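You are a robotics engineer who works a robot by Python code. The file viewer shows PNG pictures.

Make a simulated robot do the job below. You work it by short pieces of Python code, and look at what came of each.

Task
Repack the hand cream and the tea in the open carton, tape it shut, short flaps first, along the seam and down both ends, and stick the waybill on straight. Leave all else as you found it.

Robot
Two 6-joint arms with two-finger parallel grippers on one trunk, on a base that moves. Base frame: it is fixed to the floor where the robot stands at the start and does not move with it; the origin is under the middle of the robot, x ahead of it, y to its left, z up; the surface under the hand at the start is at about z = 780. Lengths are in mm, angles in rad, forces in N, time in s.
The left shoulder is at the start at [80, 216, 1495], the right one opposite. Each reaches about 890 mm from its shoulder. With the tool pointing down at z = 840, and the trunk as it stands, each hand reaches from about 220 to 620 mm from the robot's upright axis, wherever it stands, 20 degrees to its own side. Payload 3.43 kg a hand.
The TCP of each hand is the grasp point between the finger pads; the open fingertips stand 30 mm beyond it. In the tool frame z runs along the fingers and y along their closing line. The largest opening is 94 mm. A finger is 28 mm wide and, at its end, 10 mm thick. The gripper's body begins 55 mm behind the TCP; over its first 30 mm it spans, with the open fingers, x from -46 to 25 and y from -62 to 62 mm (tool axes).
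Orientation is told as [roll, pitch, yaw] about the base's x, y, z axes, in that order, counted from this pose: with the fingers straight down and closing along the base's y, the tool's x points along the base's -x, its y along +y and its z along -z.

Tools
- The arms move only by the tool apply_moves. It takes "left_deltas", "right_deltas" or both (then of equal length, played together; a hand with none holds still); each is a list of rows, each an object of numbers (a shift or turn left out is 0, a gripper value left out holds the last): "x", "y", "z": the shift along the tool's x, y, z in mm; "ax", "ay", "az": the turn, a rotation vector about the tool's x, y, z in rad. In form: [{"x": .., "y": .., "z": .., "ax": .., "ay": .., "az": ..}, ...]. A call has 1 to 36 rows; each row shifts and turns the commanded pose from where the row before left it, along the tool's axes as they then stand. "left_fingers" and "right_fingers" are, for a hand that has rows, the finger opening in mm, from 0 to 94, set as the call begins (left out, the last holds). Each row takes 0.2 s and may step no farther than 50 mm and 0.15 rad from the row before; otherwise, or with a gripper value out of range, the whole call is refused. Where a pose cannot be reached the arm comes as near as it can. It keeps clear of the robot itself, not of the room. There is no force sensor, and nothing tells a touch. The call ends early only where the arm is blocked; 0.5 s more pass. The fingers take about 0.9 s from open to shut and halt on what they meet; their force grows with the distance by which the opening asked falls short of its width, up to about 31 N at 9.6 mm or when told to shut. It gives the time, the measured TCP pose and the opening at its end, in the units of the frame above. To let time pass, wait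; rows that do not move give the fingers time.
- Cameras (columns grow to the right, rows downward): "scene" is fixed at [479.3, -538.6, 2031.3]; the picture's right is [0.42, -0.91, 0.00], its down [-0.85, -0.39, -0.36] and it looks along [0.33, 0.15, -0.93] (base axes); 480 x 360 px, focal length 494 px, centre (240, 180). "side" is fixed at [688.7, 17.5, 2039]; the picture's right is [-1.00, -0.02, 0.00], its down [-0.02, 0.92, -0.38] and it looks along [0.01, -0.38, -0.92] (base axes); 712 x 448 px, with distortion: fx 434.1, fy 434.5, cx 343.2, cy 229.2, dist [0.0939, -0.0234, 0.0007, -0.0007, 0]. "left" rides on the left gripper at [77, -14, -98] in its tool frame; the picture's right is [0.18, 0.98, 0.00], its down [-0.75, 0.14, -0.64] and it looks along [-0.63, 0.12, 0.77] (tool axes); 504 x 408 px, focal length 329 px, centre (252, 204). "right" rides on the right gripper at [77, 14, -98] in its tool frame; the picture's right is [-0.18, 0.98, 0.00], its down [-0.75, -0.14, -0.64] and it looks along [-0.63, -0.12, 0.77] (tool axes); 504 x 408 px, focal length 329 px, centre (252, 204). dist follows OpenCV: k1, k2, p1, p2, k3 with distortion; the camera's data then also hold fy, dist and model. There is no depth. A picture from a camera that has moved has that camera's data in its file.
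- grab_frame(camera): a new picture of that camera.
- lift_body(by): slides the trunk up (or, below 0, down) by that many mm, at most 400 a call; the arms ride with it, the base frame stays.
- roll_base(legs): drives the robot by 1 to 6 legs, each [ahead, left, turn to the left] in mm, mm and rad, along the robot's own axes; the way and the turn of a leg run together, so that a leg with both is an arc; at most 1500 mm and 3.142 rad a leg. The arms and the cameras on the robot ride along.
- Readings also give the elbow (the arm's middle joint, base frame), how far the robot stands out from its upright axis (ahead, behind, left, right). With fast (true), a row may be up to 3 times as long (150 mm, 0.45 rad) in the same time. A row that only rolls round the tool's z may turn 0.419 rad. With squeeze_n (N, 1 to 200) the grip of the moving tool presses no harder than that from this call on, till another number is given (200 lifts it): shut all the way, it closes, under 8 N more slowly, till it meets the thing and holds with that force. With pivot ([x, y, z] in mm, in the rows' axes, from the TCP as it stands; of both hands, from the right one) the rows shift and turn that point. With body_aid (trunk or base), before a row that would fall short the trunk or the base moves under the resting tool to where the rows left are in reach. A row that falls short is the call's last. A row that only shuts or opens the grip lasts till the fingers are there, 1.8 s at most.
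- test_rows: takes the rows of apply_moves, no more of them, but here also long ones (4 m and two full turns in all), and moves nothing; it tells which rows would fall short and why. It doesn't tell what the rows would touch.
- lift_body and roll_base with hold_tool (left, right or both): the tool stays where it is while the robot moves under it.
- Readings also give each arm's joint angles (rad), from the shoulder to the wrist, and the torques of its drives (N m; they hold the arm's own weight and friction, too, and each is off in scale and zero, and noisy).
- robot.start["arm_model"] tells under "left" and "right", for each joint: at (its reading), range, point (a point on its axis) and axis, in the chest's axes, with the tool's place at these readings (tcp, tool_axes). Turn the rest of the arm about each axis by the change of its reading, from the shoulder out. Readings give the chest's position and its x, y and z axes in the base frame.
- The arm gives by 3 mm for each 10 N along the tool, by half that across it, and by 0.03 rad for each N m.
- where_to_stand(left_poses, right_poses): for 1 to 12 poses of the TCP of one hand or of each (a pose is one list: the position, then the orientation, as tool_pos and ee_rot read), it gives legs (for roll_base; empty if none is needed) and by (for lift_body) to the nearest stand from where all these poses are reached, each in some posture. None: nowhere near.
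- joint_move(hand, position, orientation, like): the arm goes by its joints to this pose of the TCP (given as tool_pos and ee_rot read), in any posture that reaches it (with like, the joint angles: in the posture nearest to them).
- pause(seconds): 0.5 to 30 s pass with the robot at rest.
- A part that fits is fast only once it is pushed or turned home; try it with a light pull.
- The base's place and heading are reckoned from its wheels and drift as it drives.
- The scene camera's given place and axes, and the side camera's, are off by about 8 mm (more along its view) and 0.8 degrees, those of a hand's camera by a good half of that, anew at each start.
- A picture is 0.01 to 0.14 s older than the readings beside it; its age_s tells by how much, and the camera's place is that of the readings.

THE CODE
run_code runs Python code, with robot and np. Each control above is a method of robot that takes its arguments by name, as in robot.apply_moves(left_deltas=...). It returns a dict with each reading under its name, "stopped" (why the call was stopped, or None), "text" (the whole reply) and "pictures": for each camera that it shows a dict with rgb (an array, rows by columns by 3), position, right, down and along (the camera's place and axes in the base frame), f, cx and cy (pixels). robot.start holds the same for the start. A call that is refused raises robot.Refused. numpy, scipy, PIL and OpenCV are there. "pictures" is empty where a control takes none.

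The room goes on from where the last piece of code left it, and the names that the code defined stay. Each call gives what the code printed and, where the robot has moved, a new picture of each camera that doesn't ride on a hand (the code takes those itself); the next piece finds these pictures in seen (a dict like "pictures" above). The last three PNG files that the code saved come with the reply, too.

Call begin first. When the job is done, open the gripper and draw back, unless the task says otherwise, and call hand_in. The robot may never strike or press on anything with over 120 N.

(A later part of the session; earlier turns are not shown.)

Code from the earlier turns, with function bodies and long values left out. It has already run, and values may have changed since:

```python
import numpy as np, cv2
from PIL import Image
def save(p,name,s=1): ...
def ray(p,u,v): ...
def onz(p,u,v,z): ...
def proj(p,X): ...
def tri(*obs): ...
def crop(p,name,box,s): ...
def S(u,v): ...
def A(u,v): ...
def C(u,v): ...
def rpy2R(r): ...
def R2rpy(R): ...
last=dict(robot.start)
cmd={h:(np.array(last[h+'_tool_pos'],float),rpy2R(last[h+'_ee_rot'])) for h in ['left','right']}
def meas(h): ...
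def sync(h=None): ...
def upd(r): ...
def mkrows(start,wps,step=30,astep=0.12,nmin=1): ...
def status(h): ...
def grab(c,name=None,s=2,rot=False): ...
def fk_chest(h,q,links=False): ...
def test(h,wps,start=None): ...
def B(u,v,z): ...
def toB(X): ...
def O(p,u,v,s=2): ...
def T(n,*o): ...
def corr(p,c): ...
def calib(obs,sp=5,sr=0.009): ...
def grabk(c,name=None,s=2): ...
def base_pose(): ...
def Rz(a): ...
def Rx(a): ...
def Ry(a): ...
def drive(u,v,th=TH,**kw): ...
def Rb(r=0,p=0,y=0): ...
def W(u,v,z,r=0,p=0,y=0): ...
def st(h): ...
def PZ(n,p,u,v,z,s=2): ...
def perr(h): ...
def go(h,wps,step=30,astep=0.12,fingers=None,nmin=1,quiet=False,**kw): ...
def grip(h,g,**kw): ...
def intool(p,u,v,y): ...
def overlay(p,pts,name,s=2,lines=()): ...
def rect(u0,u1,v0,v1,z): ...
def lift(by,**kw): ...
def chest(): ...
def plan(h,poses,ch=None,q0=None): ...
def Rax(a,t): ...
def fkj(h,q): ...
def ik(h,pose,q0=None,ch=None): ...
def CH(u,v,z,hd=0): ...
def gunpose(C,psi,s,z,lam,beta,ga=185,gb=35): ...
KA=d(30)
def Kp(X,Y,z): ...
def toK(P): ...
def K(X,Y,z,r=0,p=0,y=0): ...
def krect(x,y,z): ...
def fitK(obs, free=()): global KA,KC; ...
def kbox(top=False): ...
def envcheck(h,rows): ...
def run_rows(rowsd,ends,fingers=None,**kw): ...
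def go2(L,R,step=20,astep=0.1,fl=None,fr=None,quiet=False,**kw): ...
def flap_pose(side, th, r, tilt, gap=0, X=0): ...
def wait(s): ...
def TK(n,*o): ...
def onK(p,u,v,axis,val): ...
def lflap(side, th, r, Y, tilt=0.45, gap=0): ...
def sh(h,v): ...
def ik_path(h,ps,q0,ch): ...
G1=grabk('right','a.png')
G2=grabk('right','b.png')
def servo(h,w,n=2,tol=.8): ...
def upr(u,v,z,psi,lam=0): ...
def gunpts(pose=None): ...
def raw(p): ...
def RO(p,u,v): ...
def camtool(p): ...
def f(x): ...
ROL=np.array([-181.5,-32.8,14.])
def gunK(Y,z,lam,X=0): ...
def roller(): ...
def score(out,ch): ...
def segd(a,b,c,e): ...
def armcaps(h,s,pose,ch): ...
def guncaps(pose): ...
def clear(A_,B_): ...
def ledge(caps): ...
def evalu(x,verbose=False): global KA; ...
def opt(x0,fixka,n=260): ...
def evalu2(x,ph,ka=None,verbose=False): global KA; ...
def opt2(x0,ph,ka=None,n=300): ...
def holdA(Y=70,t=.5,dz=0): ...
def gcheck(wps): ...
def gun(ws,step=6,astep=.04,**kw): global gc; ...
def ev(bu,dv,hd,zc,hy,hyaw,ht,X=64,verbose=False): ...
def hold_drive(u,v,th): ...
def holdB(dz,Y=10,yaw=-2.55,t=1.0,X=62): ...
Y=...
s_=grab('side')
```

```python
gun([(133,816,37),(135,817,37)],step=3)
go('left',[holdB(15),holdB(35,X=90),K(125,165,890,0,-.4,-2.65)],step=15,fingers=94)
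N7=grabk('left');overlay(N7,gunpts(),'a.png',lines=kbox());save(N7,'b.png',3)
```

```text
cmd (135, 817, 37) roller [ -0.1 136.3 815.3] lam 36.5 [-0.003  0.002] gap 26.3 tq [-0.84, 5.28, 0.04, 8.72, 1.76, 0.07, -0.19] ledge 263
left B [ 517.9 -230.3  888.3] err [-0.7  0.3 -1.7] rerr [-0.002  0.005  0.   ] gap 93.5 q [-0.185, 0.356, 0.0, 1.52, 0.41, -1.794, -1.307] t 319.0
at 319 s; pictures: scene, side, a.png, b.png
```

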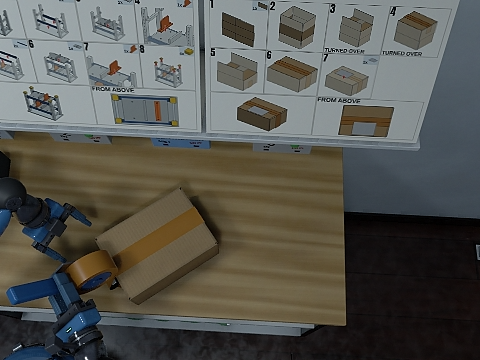

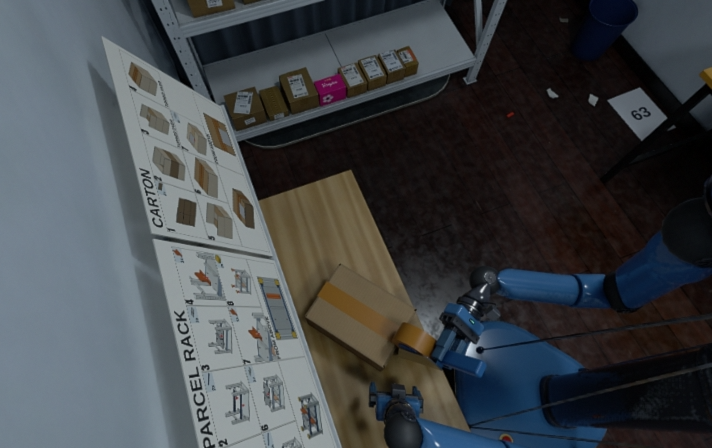

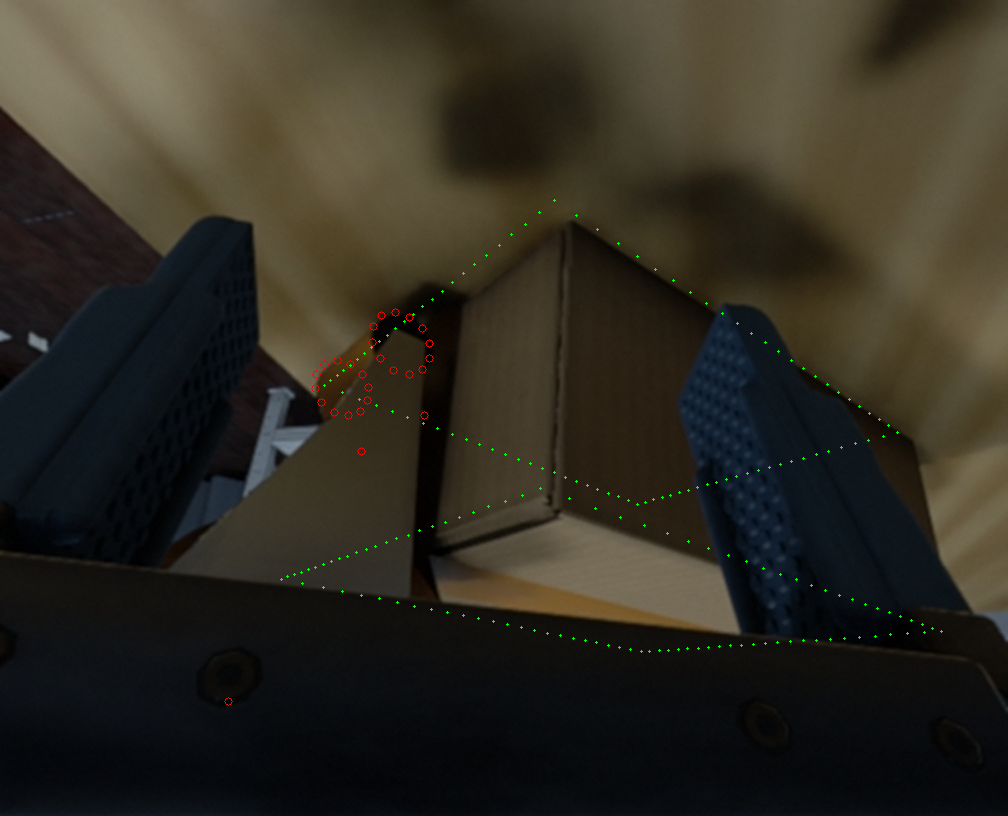

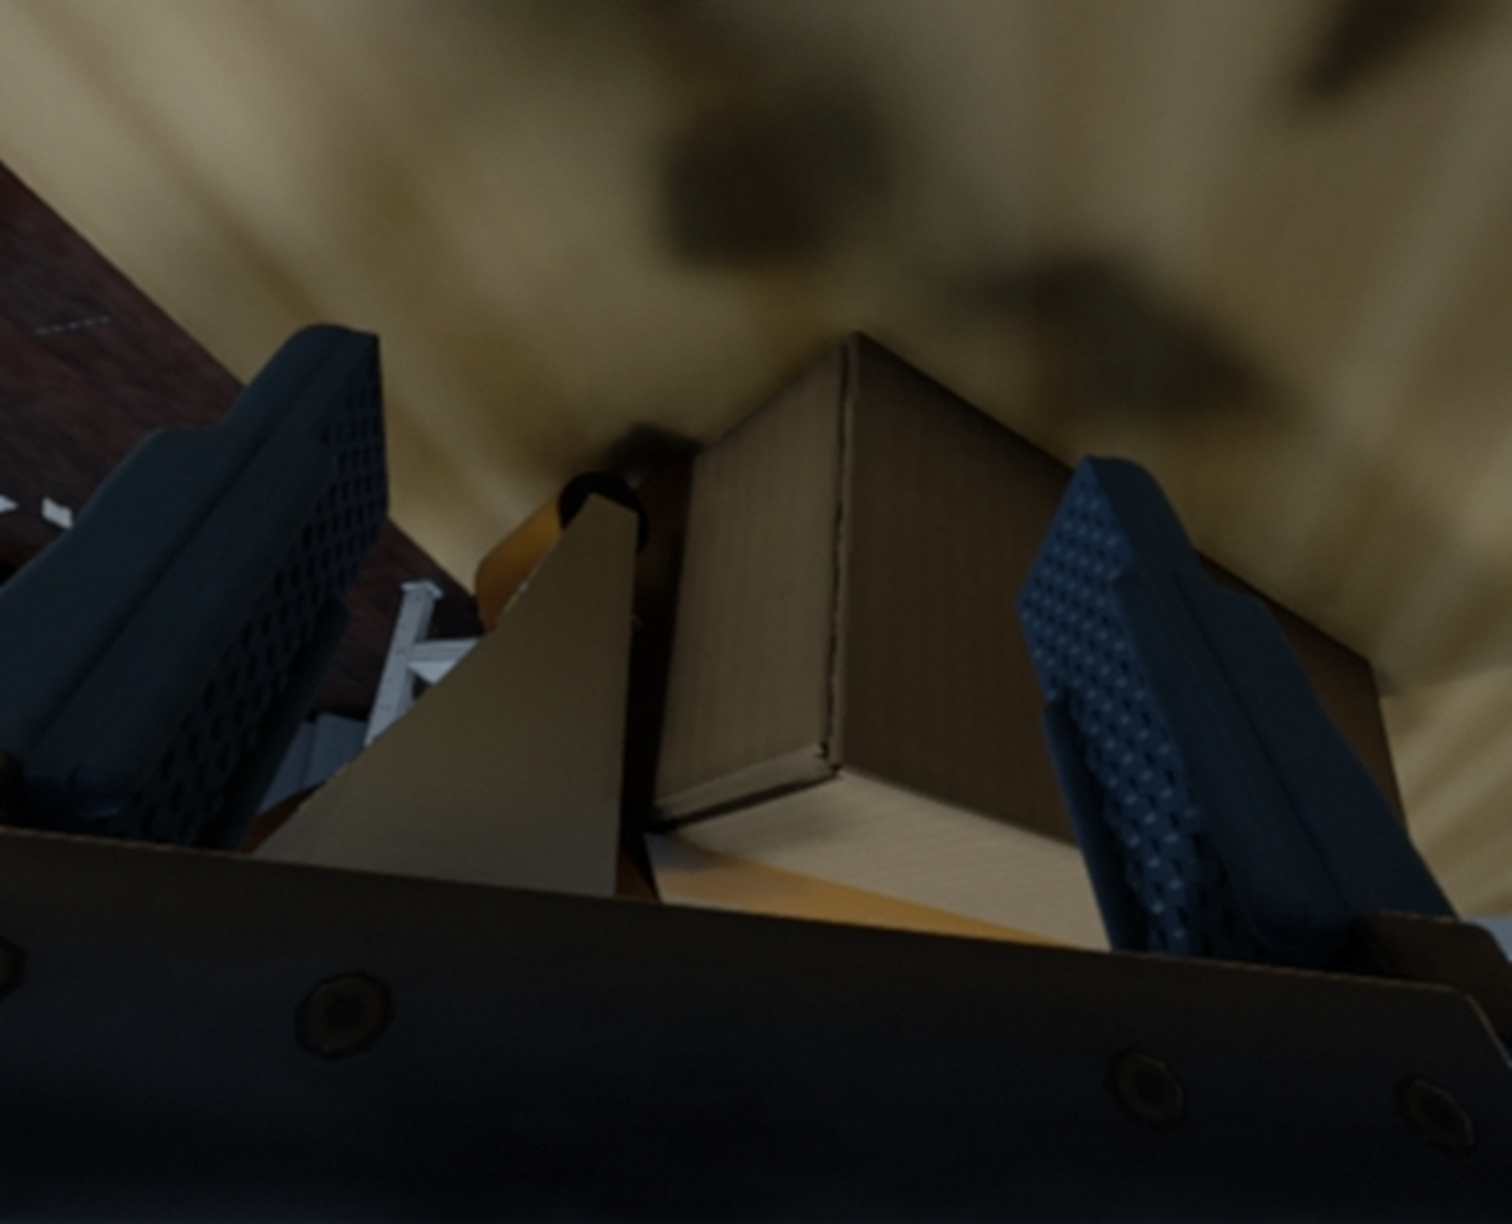

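```python
def bright(ps,name,box,s,g=.5):
    a=np.mean([p['rgb'].astype(float) for p in ps],axis=0)[box[1]:box[3],box[0]:box[2]]
    a=(np.clip(a/np.percentile(a,99),0,1)**g*255).astype(np.uint8)
    Image.fromarray(cv2.resize(a,None,fx=s,fy=s,interpolation=cv2.INTER_CUBIC)).save(name)
bright([grab('left') for i in range(4)],'a.png',(145,120,265,305),6)
fitK([(N7,570,221,1,1,0),(N7,558,508,1,1,1),(N7,913,440,1,-1,0)]);print(roller())
go('left',[K(125,135,865,0,-.6,-2.95)],step=15)
N8=grabk('left');overlay(N8,gunpts(),'b.png',lines=kbox())
c=proj(N8,Kp(24,130,830)).astype(int);bright([grab('left') for i in range(4)],'c.png',(c[0]-70,max(c[1]-80,0),c[0]+70,c[1]+90),6)
```

```text
K [ 526.5 -449.3] 39.01 {'w': np.float64(87.9), 'l': np.float64(119.9), 'z0': np.float64(782.9), 'z1': np.float64(882.1)} res [-0.5  1.7  0.8 -2.2 -0.5 -1.6]
(array([  6. , 148.4, 815. ]), np.float64(36.6), array([-0.032,  0.   ]))
left B [ 539.1 -266.2  863.5] err [ 0.4 -0.4 -1.5] rerr [0.002 0.002 0.003] gap 93.5 q [-0.152, 0.541, 0.0, 1.089, 0.599, -1.705, -1.656] t 320.4
at 320 s; pictures: scene, side, a.png, b.png, c.png
```

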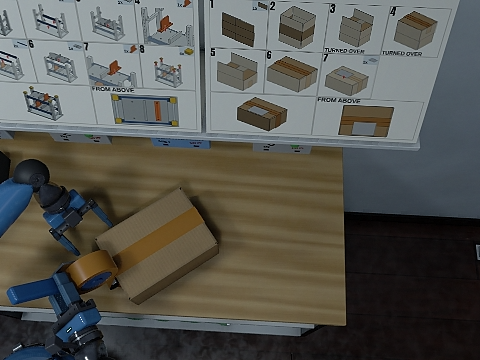

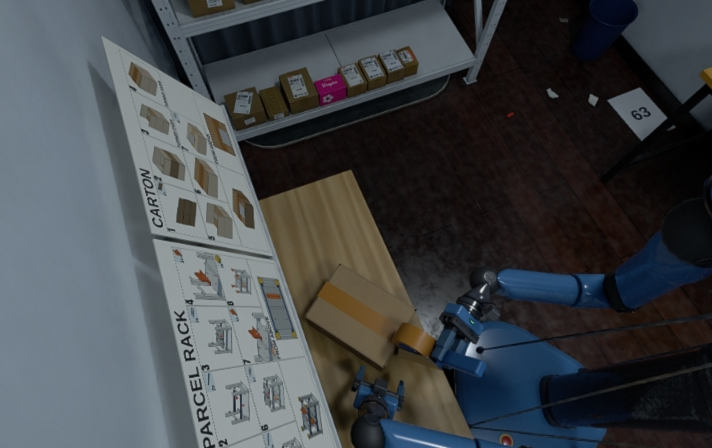

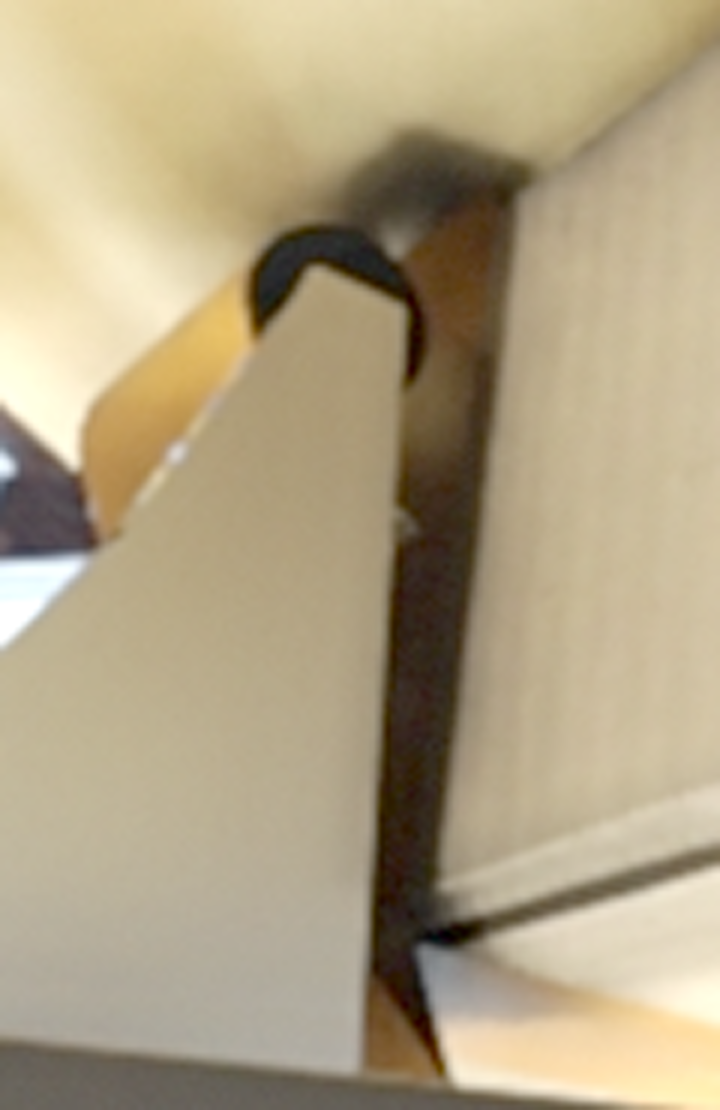

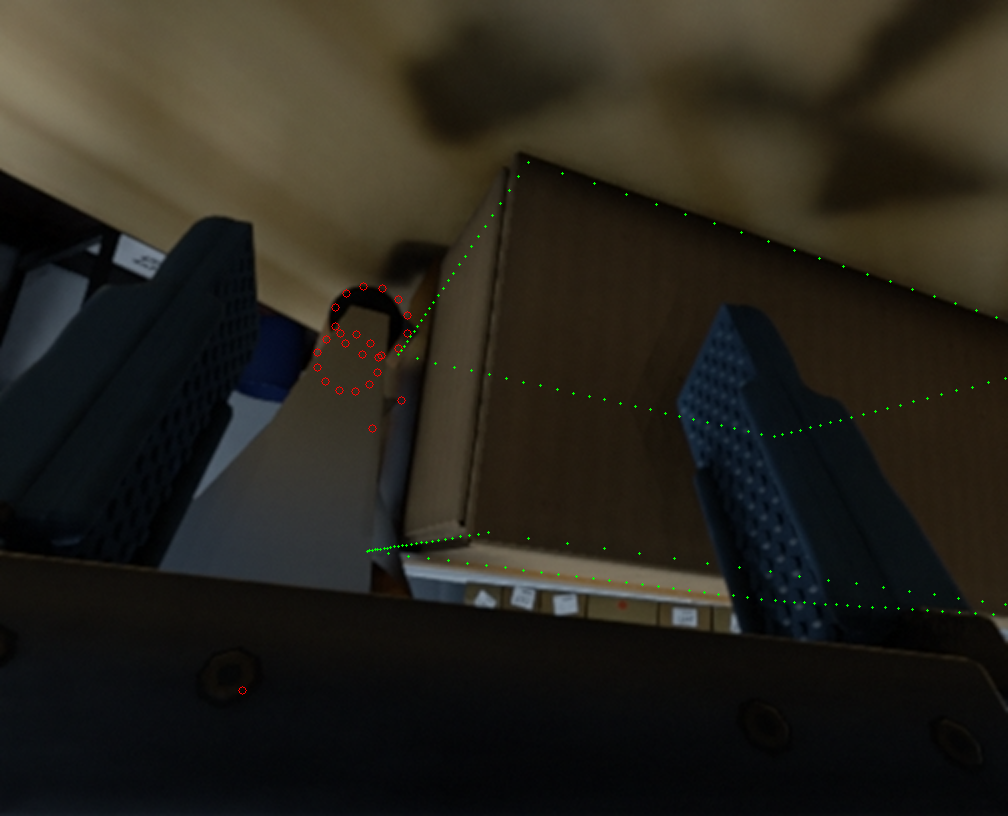

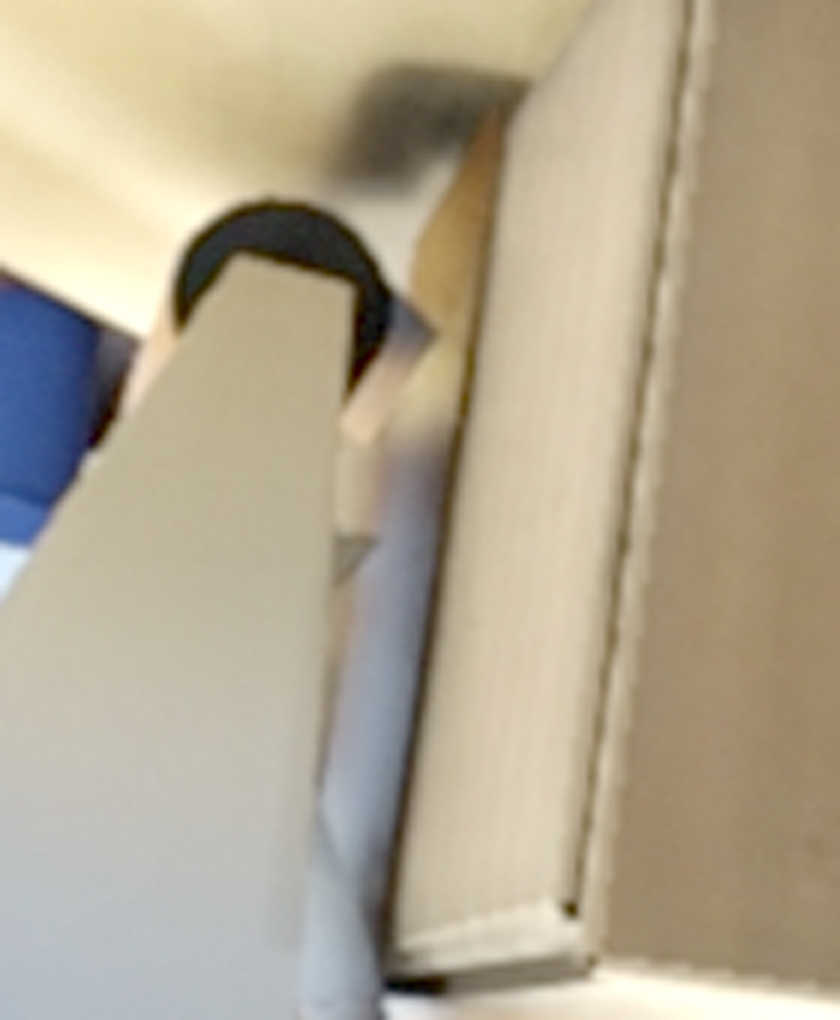

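```python
fitK([(N7,570,221,1,1,0),(N7,558,508,1,1,1),(N7,913,440,1,-1,0),(N8,518,152,1,1,0),(N8,468,536,1,1,1)]);print(roller())
def cr2(u,v): return ((c[0]-70+(u+.5)/6-.5+.5)*2-.5,(max(c[1]-80,0)+(v+.5)/6)*2-.5)
for X in (24,30):
    print(X,'span end',onK(N8,*cr2(437,335),0,X),'span start',onK(N8,*cr2(388,287),0,X),'wall tape',onK(N8,*cr2(478,335),0,X),'blade',onK(N8,*cr2(377,540),0,X),'roller',onK(N8,*cr2(283,305),0,X))
```

```text
K [ 525.4 -446. ] 38.95 {'w': np.float64(87.9), 'l': np.float64(119.9), 'z0': np.float64(782.9), 'z1': np.float64(882.1)} res [-2.7 -1.5 -2.  -4.3 -0.8 -2.8  0.7  1.5  4.3 -2.9]
(array([  4.7, 145.2, 814.8]), np.float64(36.5), array([-0.03, -0.  ]))
24 span end [ 24.  128.5 813.1] span start [ 24.  134.8 808.8] wall tape [ 24.  123.9 812. ] blade [ 24.  131.7 838. ] roller [ 24.  145.8 813.8]
30 span end [ 30.  129.6 815.5] span start [ 30.  135.7 811.3] wall tape [ 30.  125.1 814.4] blade [ 30.  132.6 839.7] roller [ 30.  146.4 816.1]
at 320 s; pictures: none, as the robot has not moved
```

```python
KA0=KA
go('left',[K(140,140,935,0,-.7,-2.7),holdB(25,X=70,Y=0)],step=15,fingers=50)
go('left',[holdB(4,X=45,Y=0)],step=8)
go('left',[holdB(-9,X=45,Y=0)],step=3);print(last['left_joint torques'])
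pc,Rc=cmd['right'];rc=toK(pc+Rc@ROL);print('cmd roller',rc)
XS=float(rc[0])-2
gun([(145,822,35),(144,827,32)],step=3,astep=.02)
for Y in (141,139,137,135.5,134):
    gun([(Y,827,32)],step=3)
    if last['right_joint torques'][6]<-0.7: break
s_=grab('scene');crop(s_,'b.png',(40,160,240,350),5)
s_=grab('side');crop(s_,'c.png',(350,290,480,400),8)
```

```text
left B [ 587.8 -378.6  938. ] err [ 0.6 -0.7  1.3] rerr [-0.002  0.002  0.004] gap 49.9 q [-0.183, 0.693, 0.0, 0.871, 0.984, -1.33, -1.419] t 324.0
left B [ 566.3 -393.7  915.2] err [-1.5 -0.1 -0.5] rerr [-0.001  0.003  0.003] gap 49.9 q [-0.227, 0.67, 0.0, 0.841, 0.991, -1.265, -1.44] t 326.2
left B [ 569.1 -392.5  912. ] err [1.2 1.2 9.3] rerr [-0.017 -0.     0.005] gap 49.9 q [-0.222, 0.686, 0.0, 0.789, 1.016, -1.243, -1.482] t 327.5
[0.5, 7.92, -1.76, 1.56, -1.97, -0.29, -0.17]
cmd roller [  2.8 145.6 817. ]
cmd (144, 827, 32) roller [  3.9 144.7 826.5] lam 32.1 [-0.     0.004] gap 26.3 tq [-0.25, 6.54, 0.08, 8.08, 1.77, 0.14, -0.14] ledge 252
cmd (141, 827, 32) roller [  2.7 144.4 825. ] lam 31.7 [-0.     0.004] gap 26.3 tq [0.57, 7.12, 0.25, 7.45, 1.32, 0.51, -0.36] ledge 251
cmd (139, 827, 32) roller [  2.2 145.2 826.4] lam 31.0 [0.001 0.003] gap 26.3 tq [1.29, 9.11, -0.05, 8.17, 1.17, 1.03, -0.67] ledge 250
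cmd (137, 827, 32) roller [  3.8 144.3 827. ] lam 30.8 [0.002 0.006] gap 26.3 tq [2.76, 9.4, 0.17, 7.72, 0.74, 1.5, -0.85] ledge 249
at 331 s; pictures: scene, side, b.png, c.png
```

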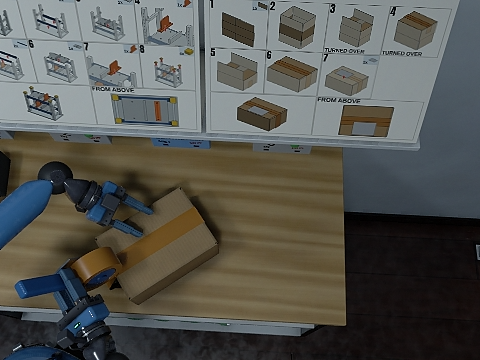

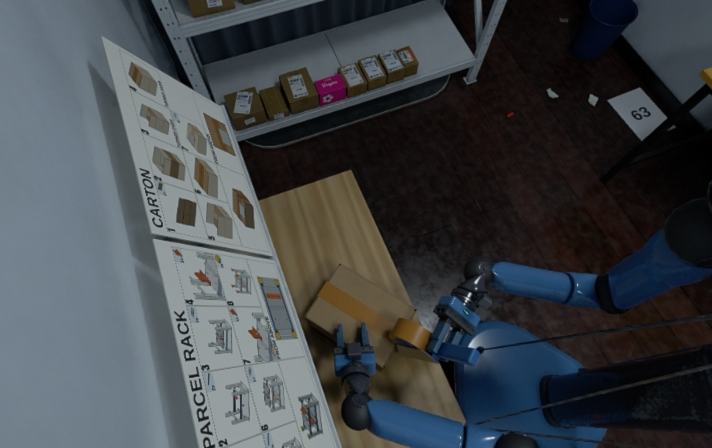

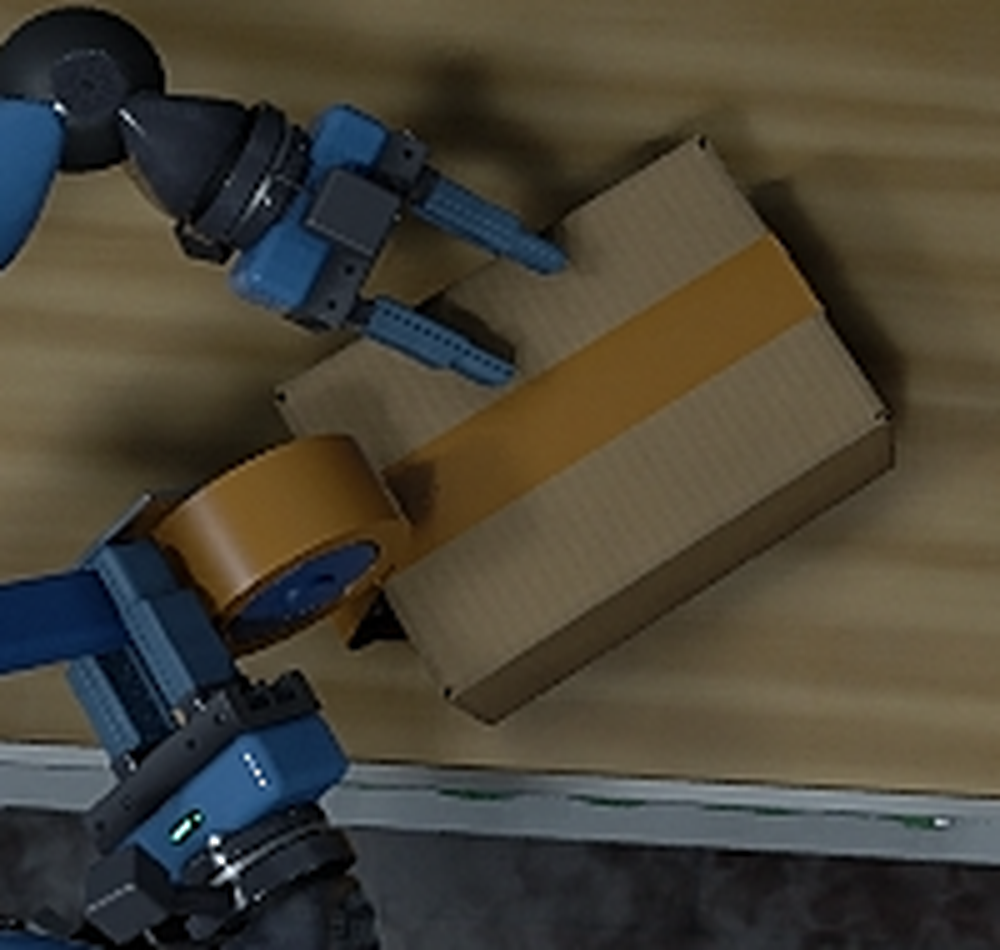

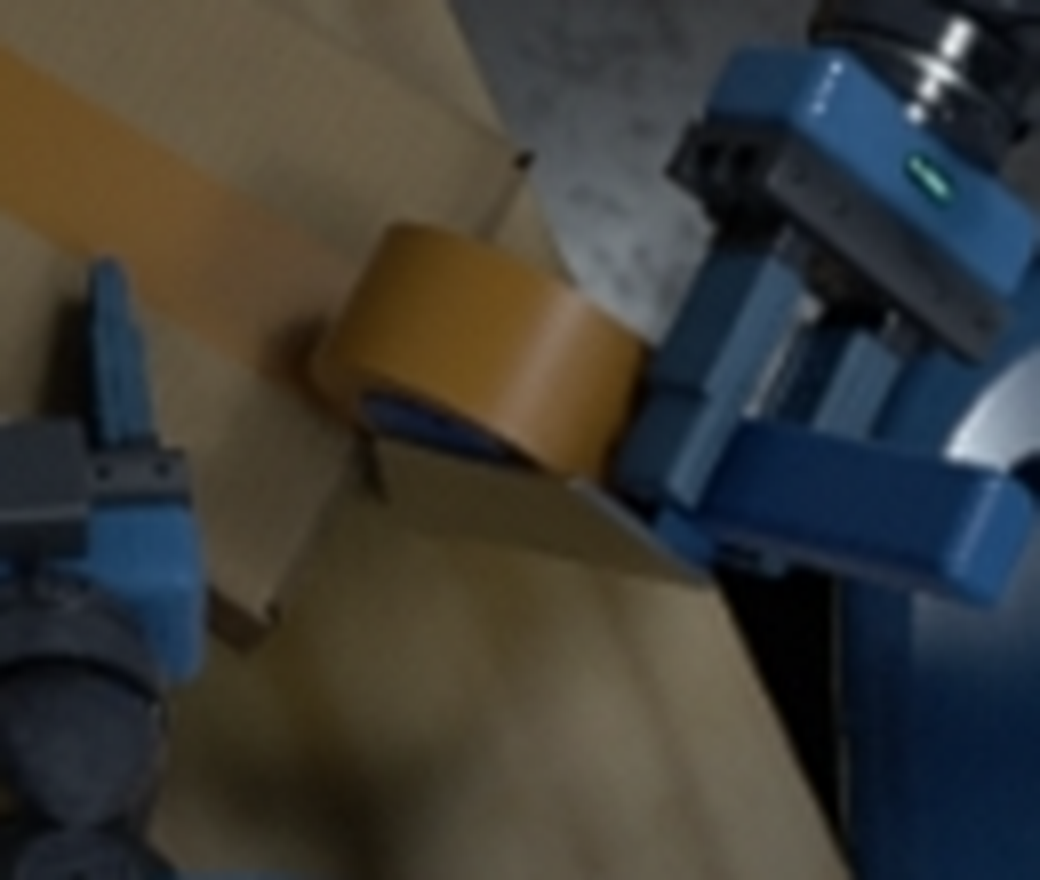

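```python
wait(1)
gun([(146,827,32)],step=3)
def look_head(n='a'):
    global N8,c
    go('left',[holdB(20,X=50,Y=0),holdB(40,X=90),K(135,135,900,0,-.7,-2.8),K(128,140,870,0,-.6,-2.95)],step=15,fingers=94,quiet=True)
    N8=grabk('left');overlay(N8,gunpts(),'b.png',lines=kbox())
    c=proj(N8,Kp(24,135,835)).astype(int);bright([grab('left') for i in range(4)],n+'.png',(c[0]-70,max(c[1]-80,0),c[0]+70,c[1]+90),6)
look_head()
```

```text
cmd (146, 827, 32) roller [  3.2 145.2 826.7] lam 32.1 [0.002 0.003] gap 26.3 tq [-0.6, 6.2, 0.36, 8.54, 1.74, 0.19, -0.12] ledge 251
at 337 s; pictures: scene, side, b.png, a.png
```

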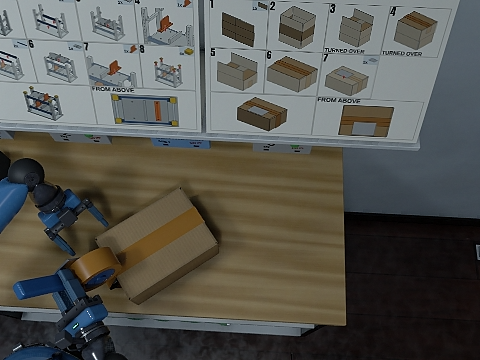

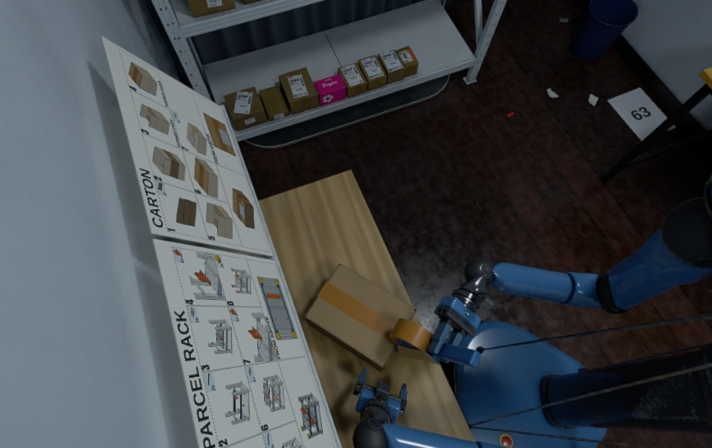

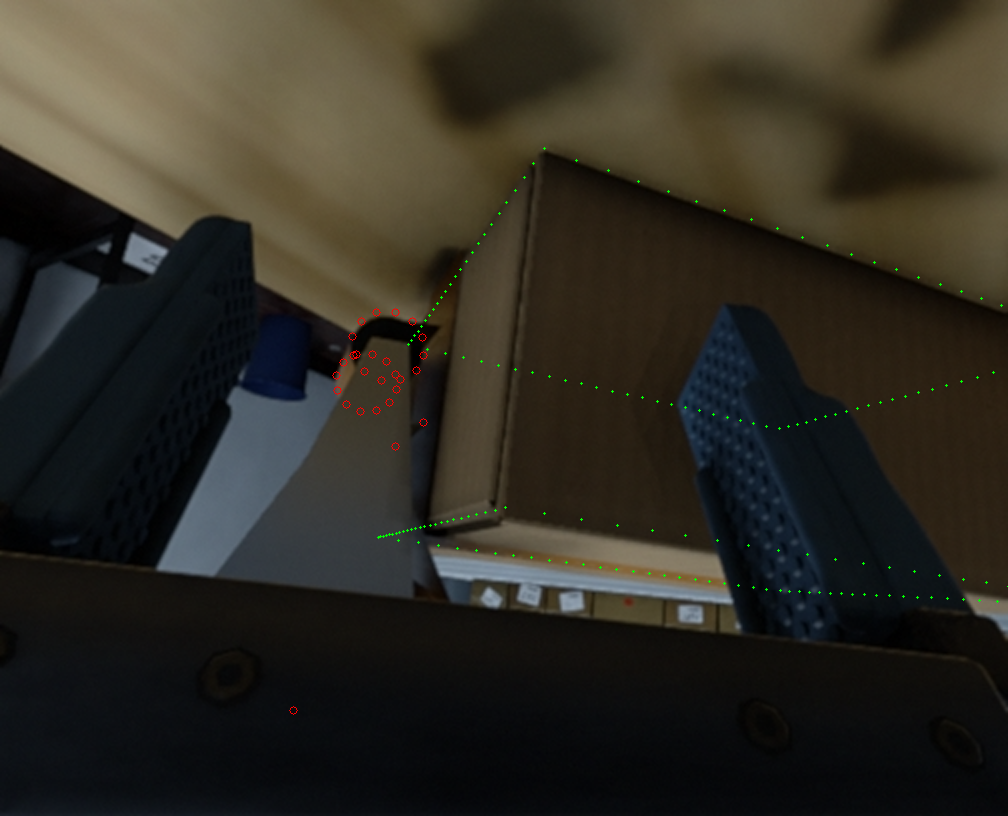

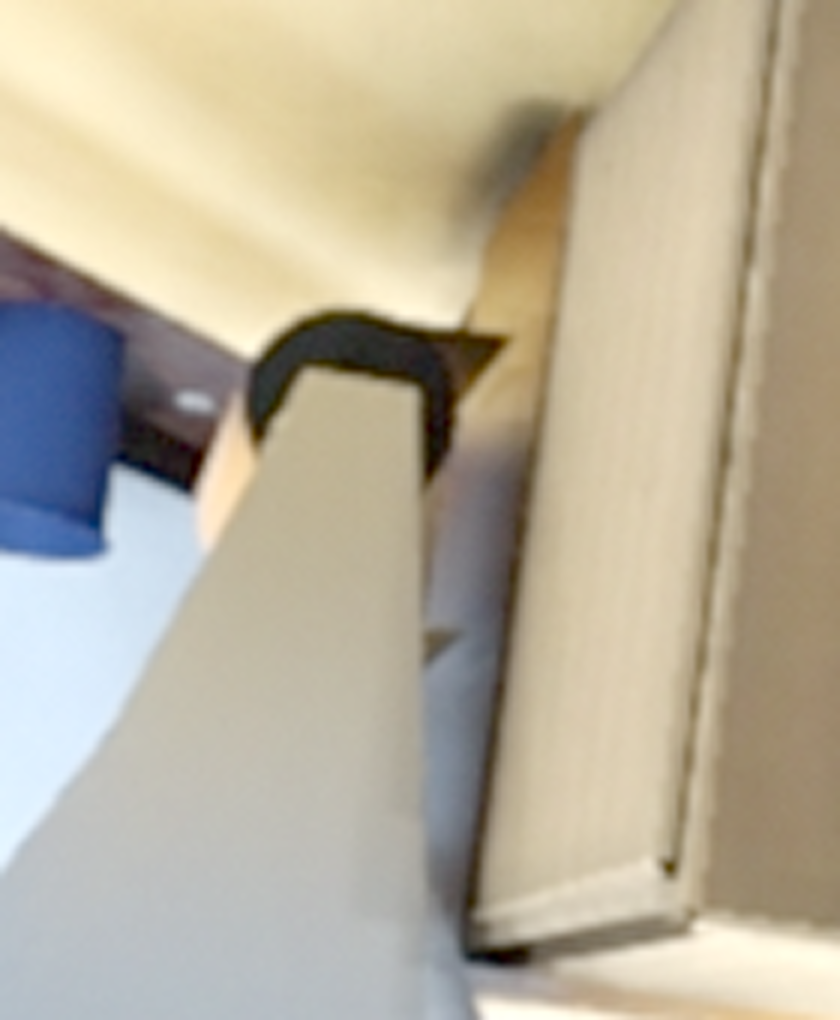

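```python
def togun(P,rc=B(444.3,-158.3,0)):
    q=toB(P-rc);return round(q[1]*.999-q[0]*.036,1),round(q[0]*.999+q[1]*.036,1)
print('plate trailing edge',[togun(onz(*O(*e),786)) for e in [(G2,567,152),(G2,626,183),(G1,590,100),(G1,630,55)]])
def holdC(dz,X=66,Y=140,t=.6,yaw=-3.0):
    R=K(0,0,0,0,-t,yaw)[1];return Kp(X,Y,885+12.5*np.sin(t)+dz)-30*R[:,2],R
go('left',[K(135,140,935,0,-.6,-2.97),holdC(15)],step=15)
go('left',[holdC(3)],step=5)
go('left',[holdC(-7)],step=3);print(last['left_joint torques'])
def head(n='a',z=845):
    global N8,c
    N8=grabk('left');c=proj(N8,Kp(24,138,z)).astype(int)
    bright([grab('left') for i in range(3)],n+'.png',(max(c[0]-70,0),max(c[1]-80,0),c[0]+70,c[1]+80),6)
head('a');overlay(N8,gunpts(),'b.png',lines=kbox())
gun([(148,840,40),(148,858,50)],step=3,astep=.025)
head('c')
```

```text
plate trailing edge [(np.float64(32.6), np.float64(37.5)), (np.float64(50.5), np.float64(52.0)), (np.float64(31.8), np.float64(36.3)), (np.float64(45.2), np.float64(46.5))]
left B [ 499.9 -281.5  932.2] err [-0.3  1.8  0.4] rerr [0.005 0.004 0.002] gap 94.0 q [-0.223, 0.496, 0.0, 1.381, 0.63, -1.895, -1.494] t 339.3
left B [ 500.6 -282.7  919.1] err [ 0.4  0.6 -0.7] rerr [0.005 0.004 0.002] gap 94.0 q [-0.223, 0.494, 0.0, 1.344, 0.623, -1.866, -1.518] t 340.2
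left B [ 500.  -283.4  915.4] err [-0.2 -0.1  5.6] rerr [-0.011 -0.011  0.003] gap 93.7 q [-0.222, 0.487, 0.0, 1.34, 0.623, -1.841, -1.536] t 341.4
[-0.79, 8.17, -1.31, 4.48, -0.8, 0.28, 0.17]
cmd (148, 858, 50) roller [  1.3 149.8 859.1] lam 49.8 [-0.008  0.004] gap 26.3 tq [-0.41, 3.42, 0.17, 8.25, 1.65, 0.14, -0.23] ledge 254
at 345 s; pictures: scene, side, a.png, b.png, c.png
```

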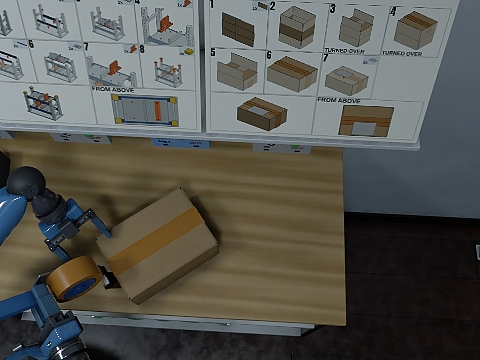

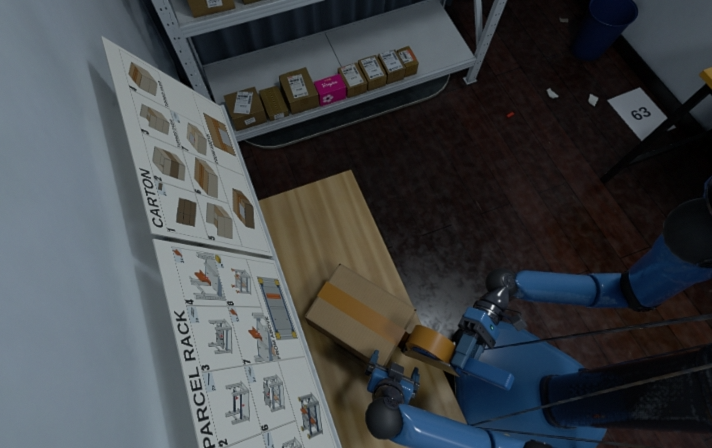

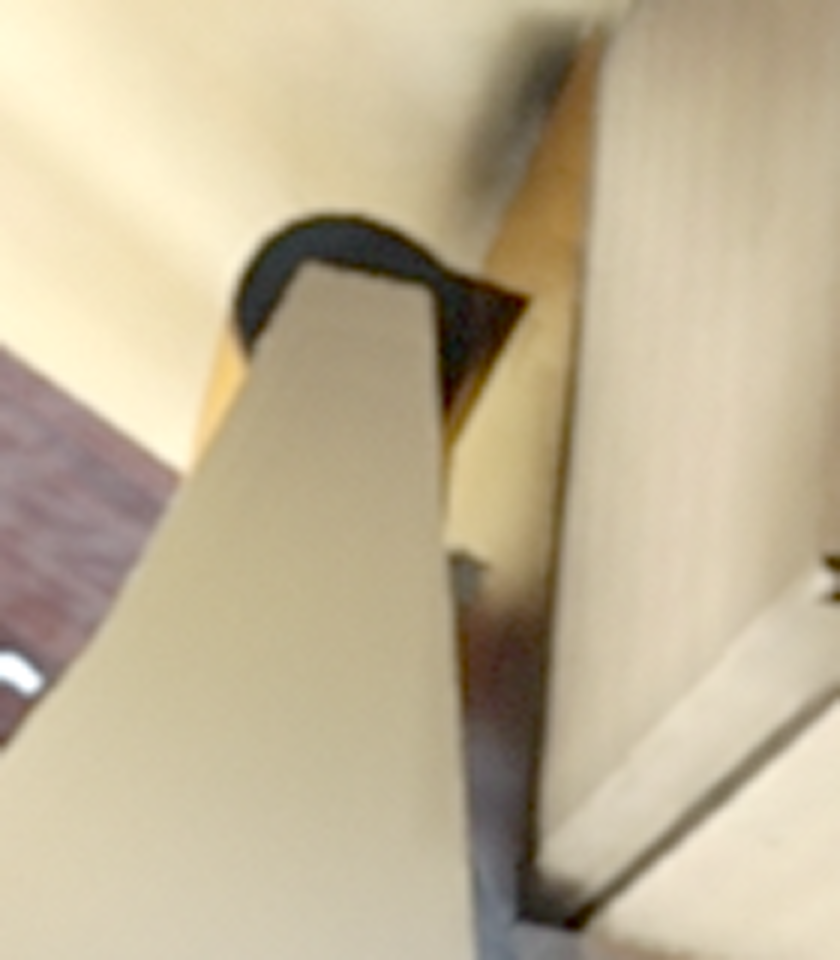

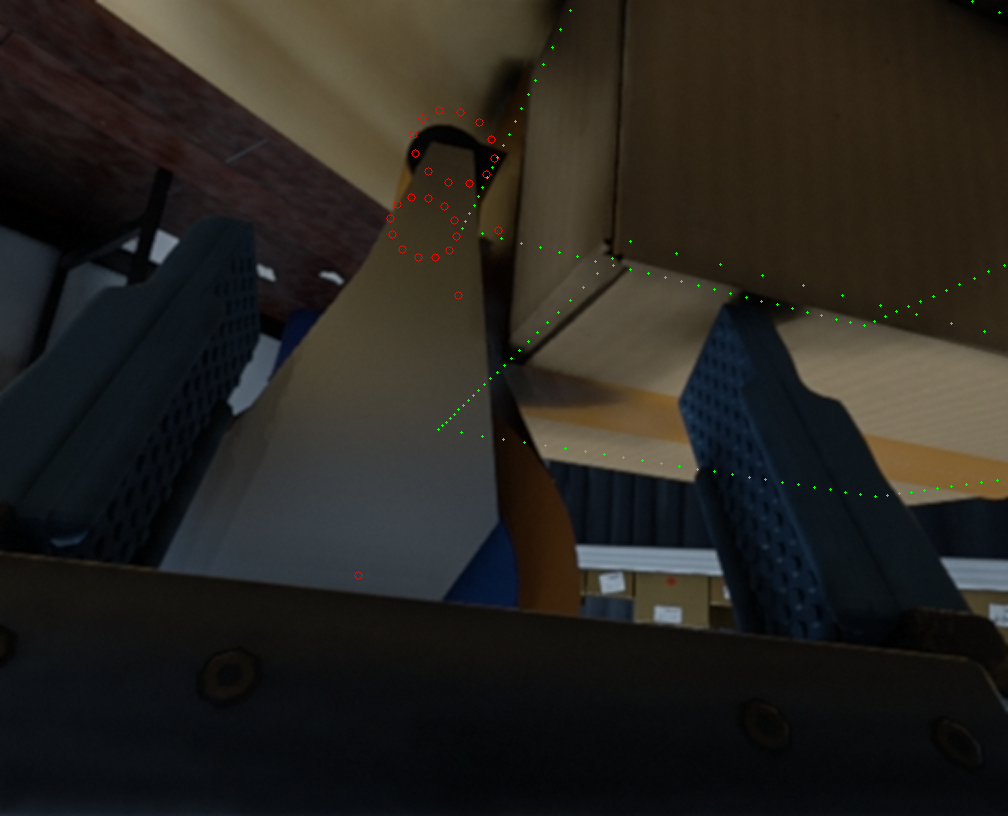

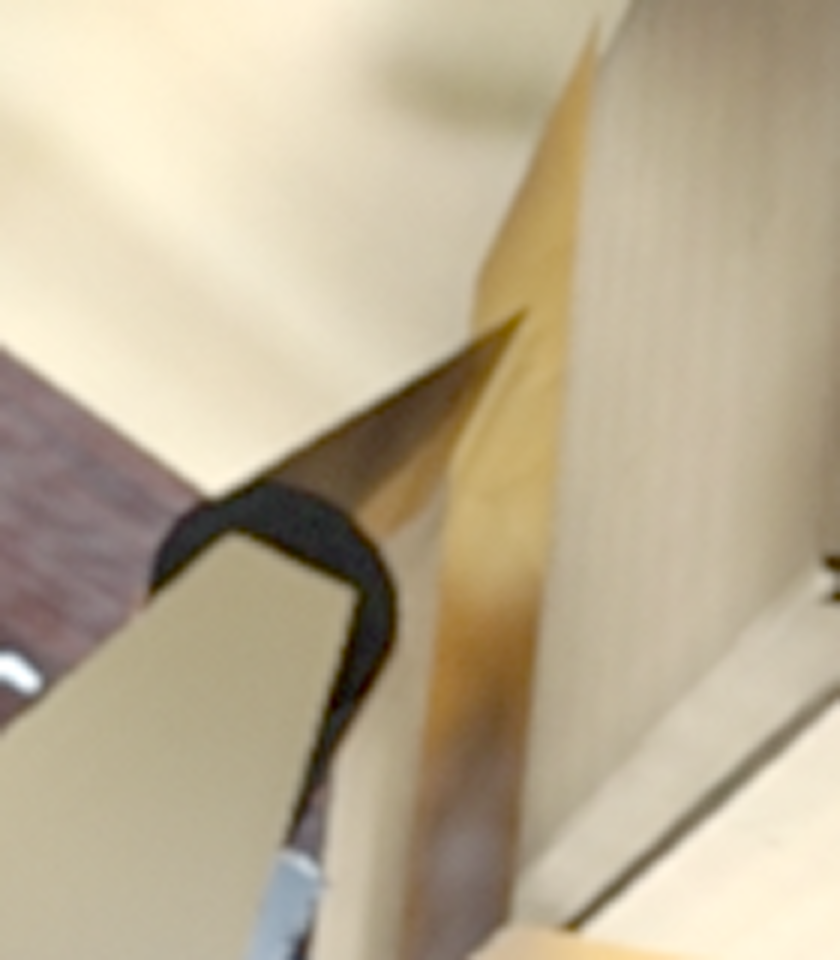

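```python
gun([(148,840,44),(147,822,36.5)],step=3,astep=.025)
for Y in (144,142,140,138.5,137):
    gun([(Y,822,36.5)],step=3)
    if last['right_joint torques'][6]<-0.62: break
head('a',835)
```

```text
cmd (147, 822, 36.5) roller [  2.4 145.7 822.1] lam 36.8 [-0.001  0.001] gap 26.3 tq [-1.16, 5.35, 0.23, 7.84, 1.77, 0.15, -0.15] ledge 261
cmd (144, 822, 36.5) roller [  1.8 144.9 821.5] lam 36.7 [-0.003  0.003] gap 26.3 tq [-0.51, 5.91, 0.09, 8.36, 1.64, 0.08, -0.16] ledge 261
cmd (142, 822, 36.5) roller [  2.7 141.7 821.9] lam 36.7 [-0.003  0.003] gap 26.3 tq [-0.56, 6.2, 0.14, 8.22, 1.73, 0.05, -0.19] ledge 260
cmd (140, 822, 36.5) roller [  2.7 141.3 822.1] lam 36.5 [-0.     0.001] gap 26.3 tq [-0.02, 5.76, 0.52, 8.34, 1.46, 0.42, -0.23] ledge 258
cmd (138.5, 822, 36.5) roller [  3.  140.6 820.7] lam 36.1 [-0.004  0.001] gap 26.3 tq [0.36, 7.24, 0.45, 8.29, 1.52, 0.54, -0.4] ledge 258
cmd (137, 822, 36.5) roller [  2.6 141.1 821.9] lam 35.8 [-0.001  0.002] gap 26.3 tq [0.78, 7.65, 0.09, 8.28, 1.16, 0.86, -0.53] ledge 257
at 351 s; pictures: scene, side, a.png
```

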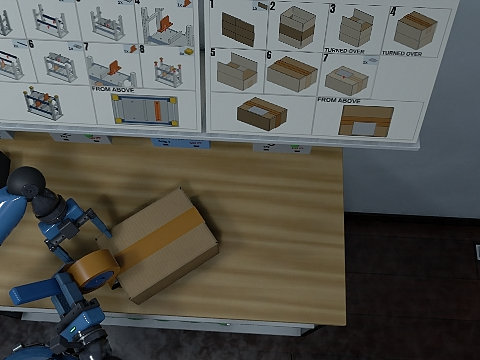

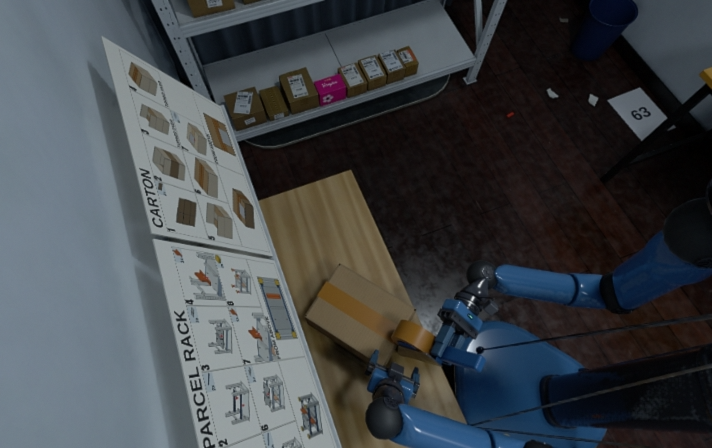

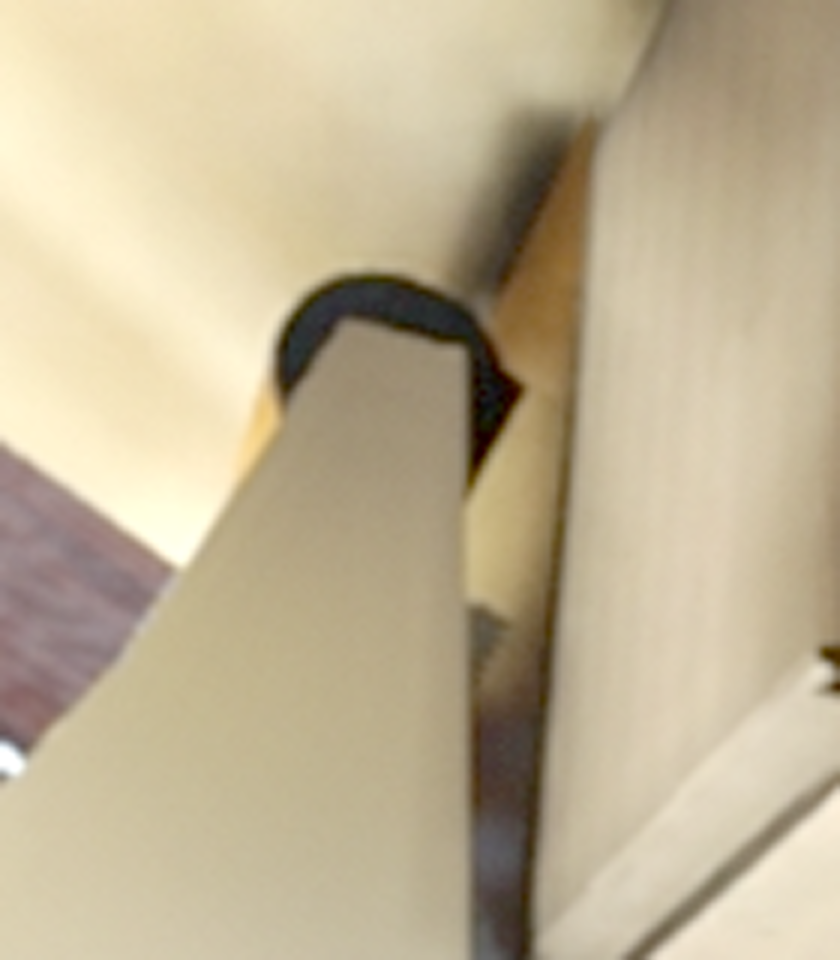

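```python
go('left',[holdC(-10)],step=3)
gun([(135,822,36)],step=3)
gun([(133.5,822,35.5)],step=3)
head('a',835)
gun([(133.5,817,36)],step=2)
head('b',835)
gun([(140,817,37),(150,819,39)],step=3)
head('c',835)
```

```text
left B [ 499.8 -282.6  914.8] err [-0.5  0.6  8. ] rerr [-0.018 -0.017 -0.002] gap 93.0 q [-0.22, 0.487, 0.0, 1.335, 0.625, -1.833, -1.546] t 351.5
cmd (135, 822, 36) roller [  3.1 139.2 823. ] lam 35.7 [-0.001  0.007] gap 26.3 tq [1.82, 8.11, 0.13, 6.54, 0.63, 1.23, -0.55] ledge 255
cmd (133.5, 822, 35.5) roller [  1.2 140.1 823.7] lam 35.0 [-0.001  0.001] gap 26.3 tq [2.19, 8.28, 0.18, 7.67, 0.55, 1.4, -0.57] ledge 254
cmd (133.5, 817, 36) roller [  2.6 138.1 820.6] lam 35.9 [0.002 0.004] gap 26.3 tq [3.43, 6.45, -0.05, 4.51, -0.85, 2.14, -0.37] ledge 258
cmd (150, 819, 39) roller [  1.4 153.  818.6] lam 38.8 [-0.002  0.006] gap 26.3 tq [-0.84, 5.11, 0.16, 8.39, 1.77, 0.02, -0.2] ledge 260
at 356 s; pictures: scene, side, a.png, b.png, c.png
```

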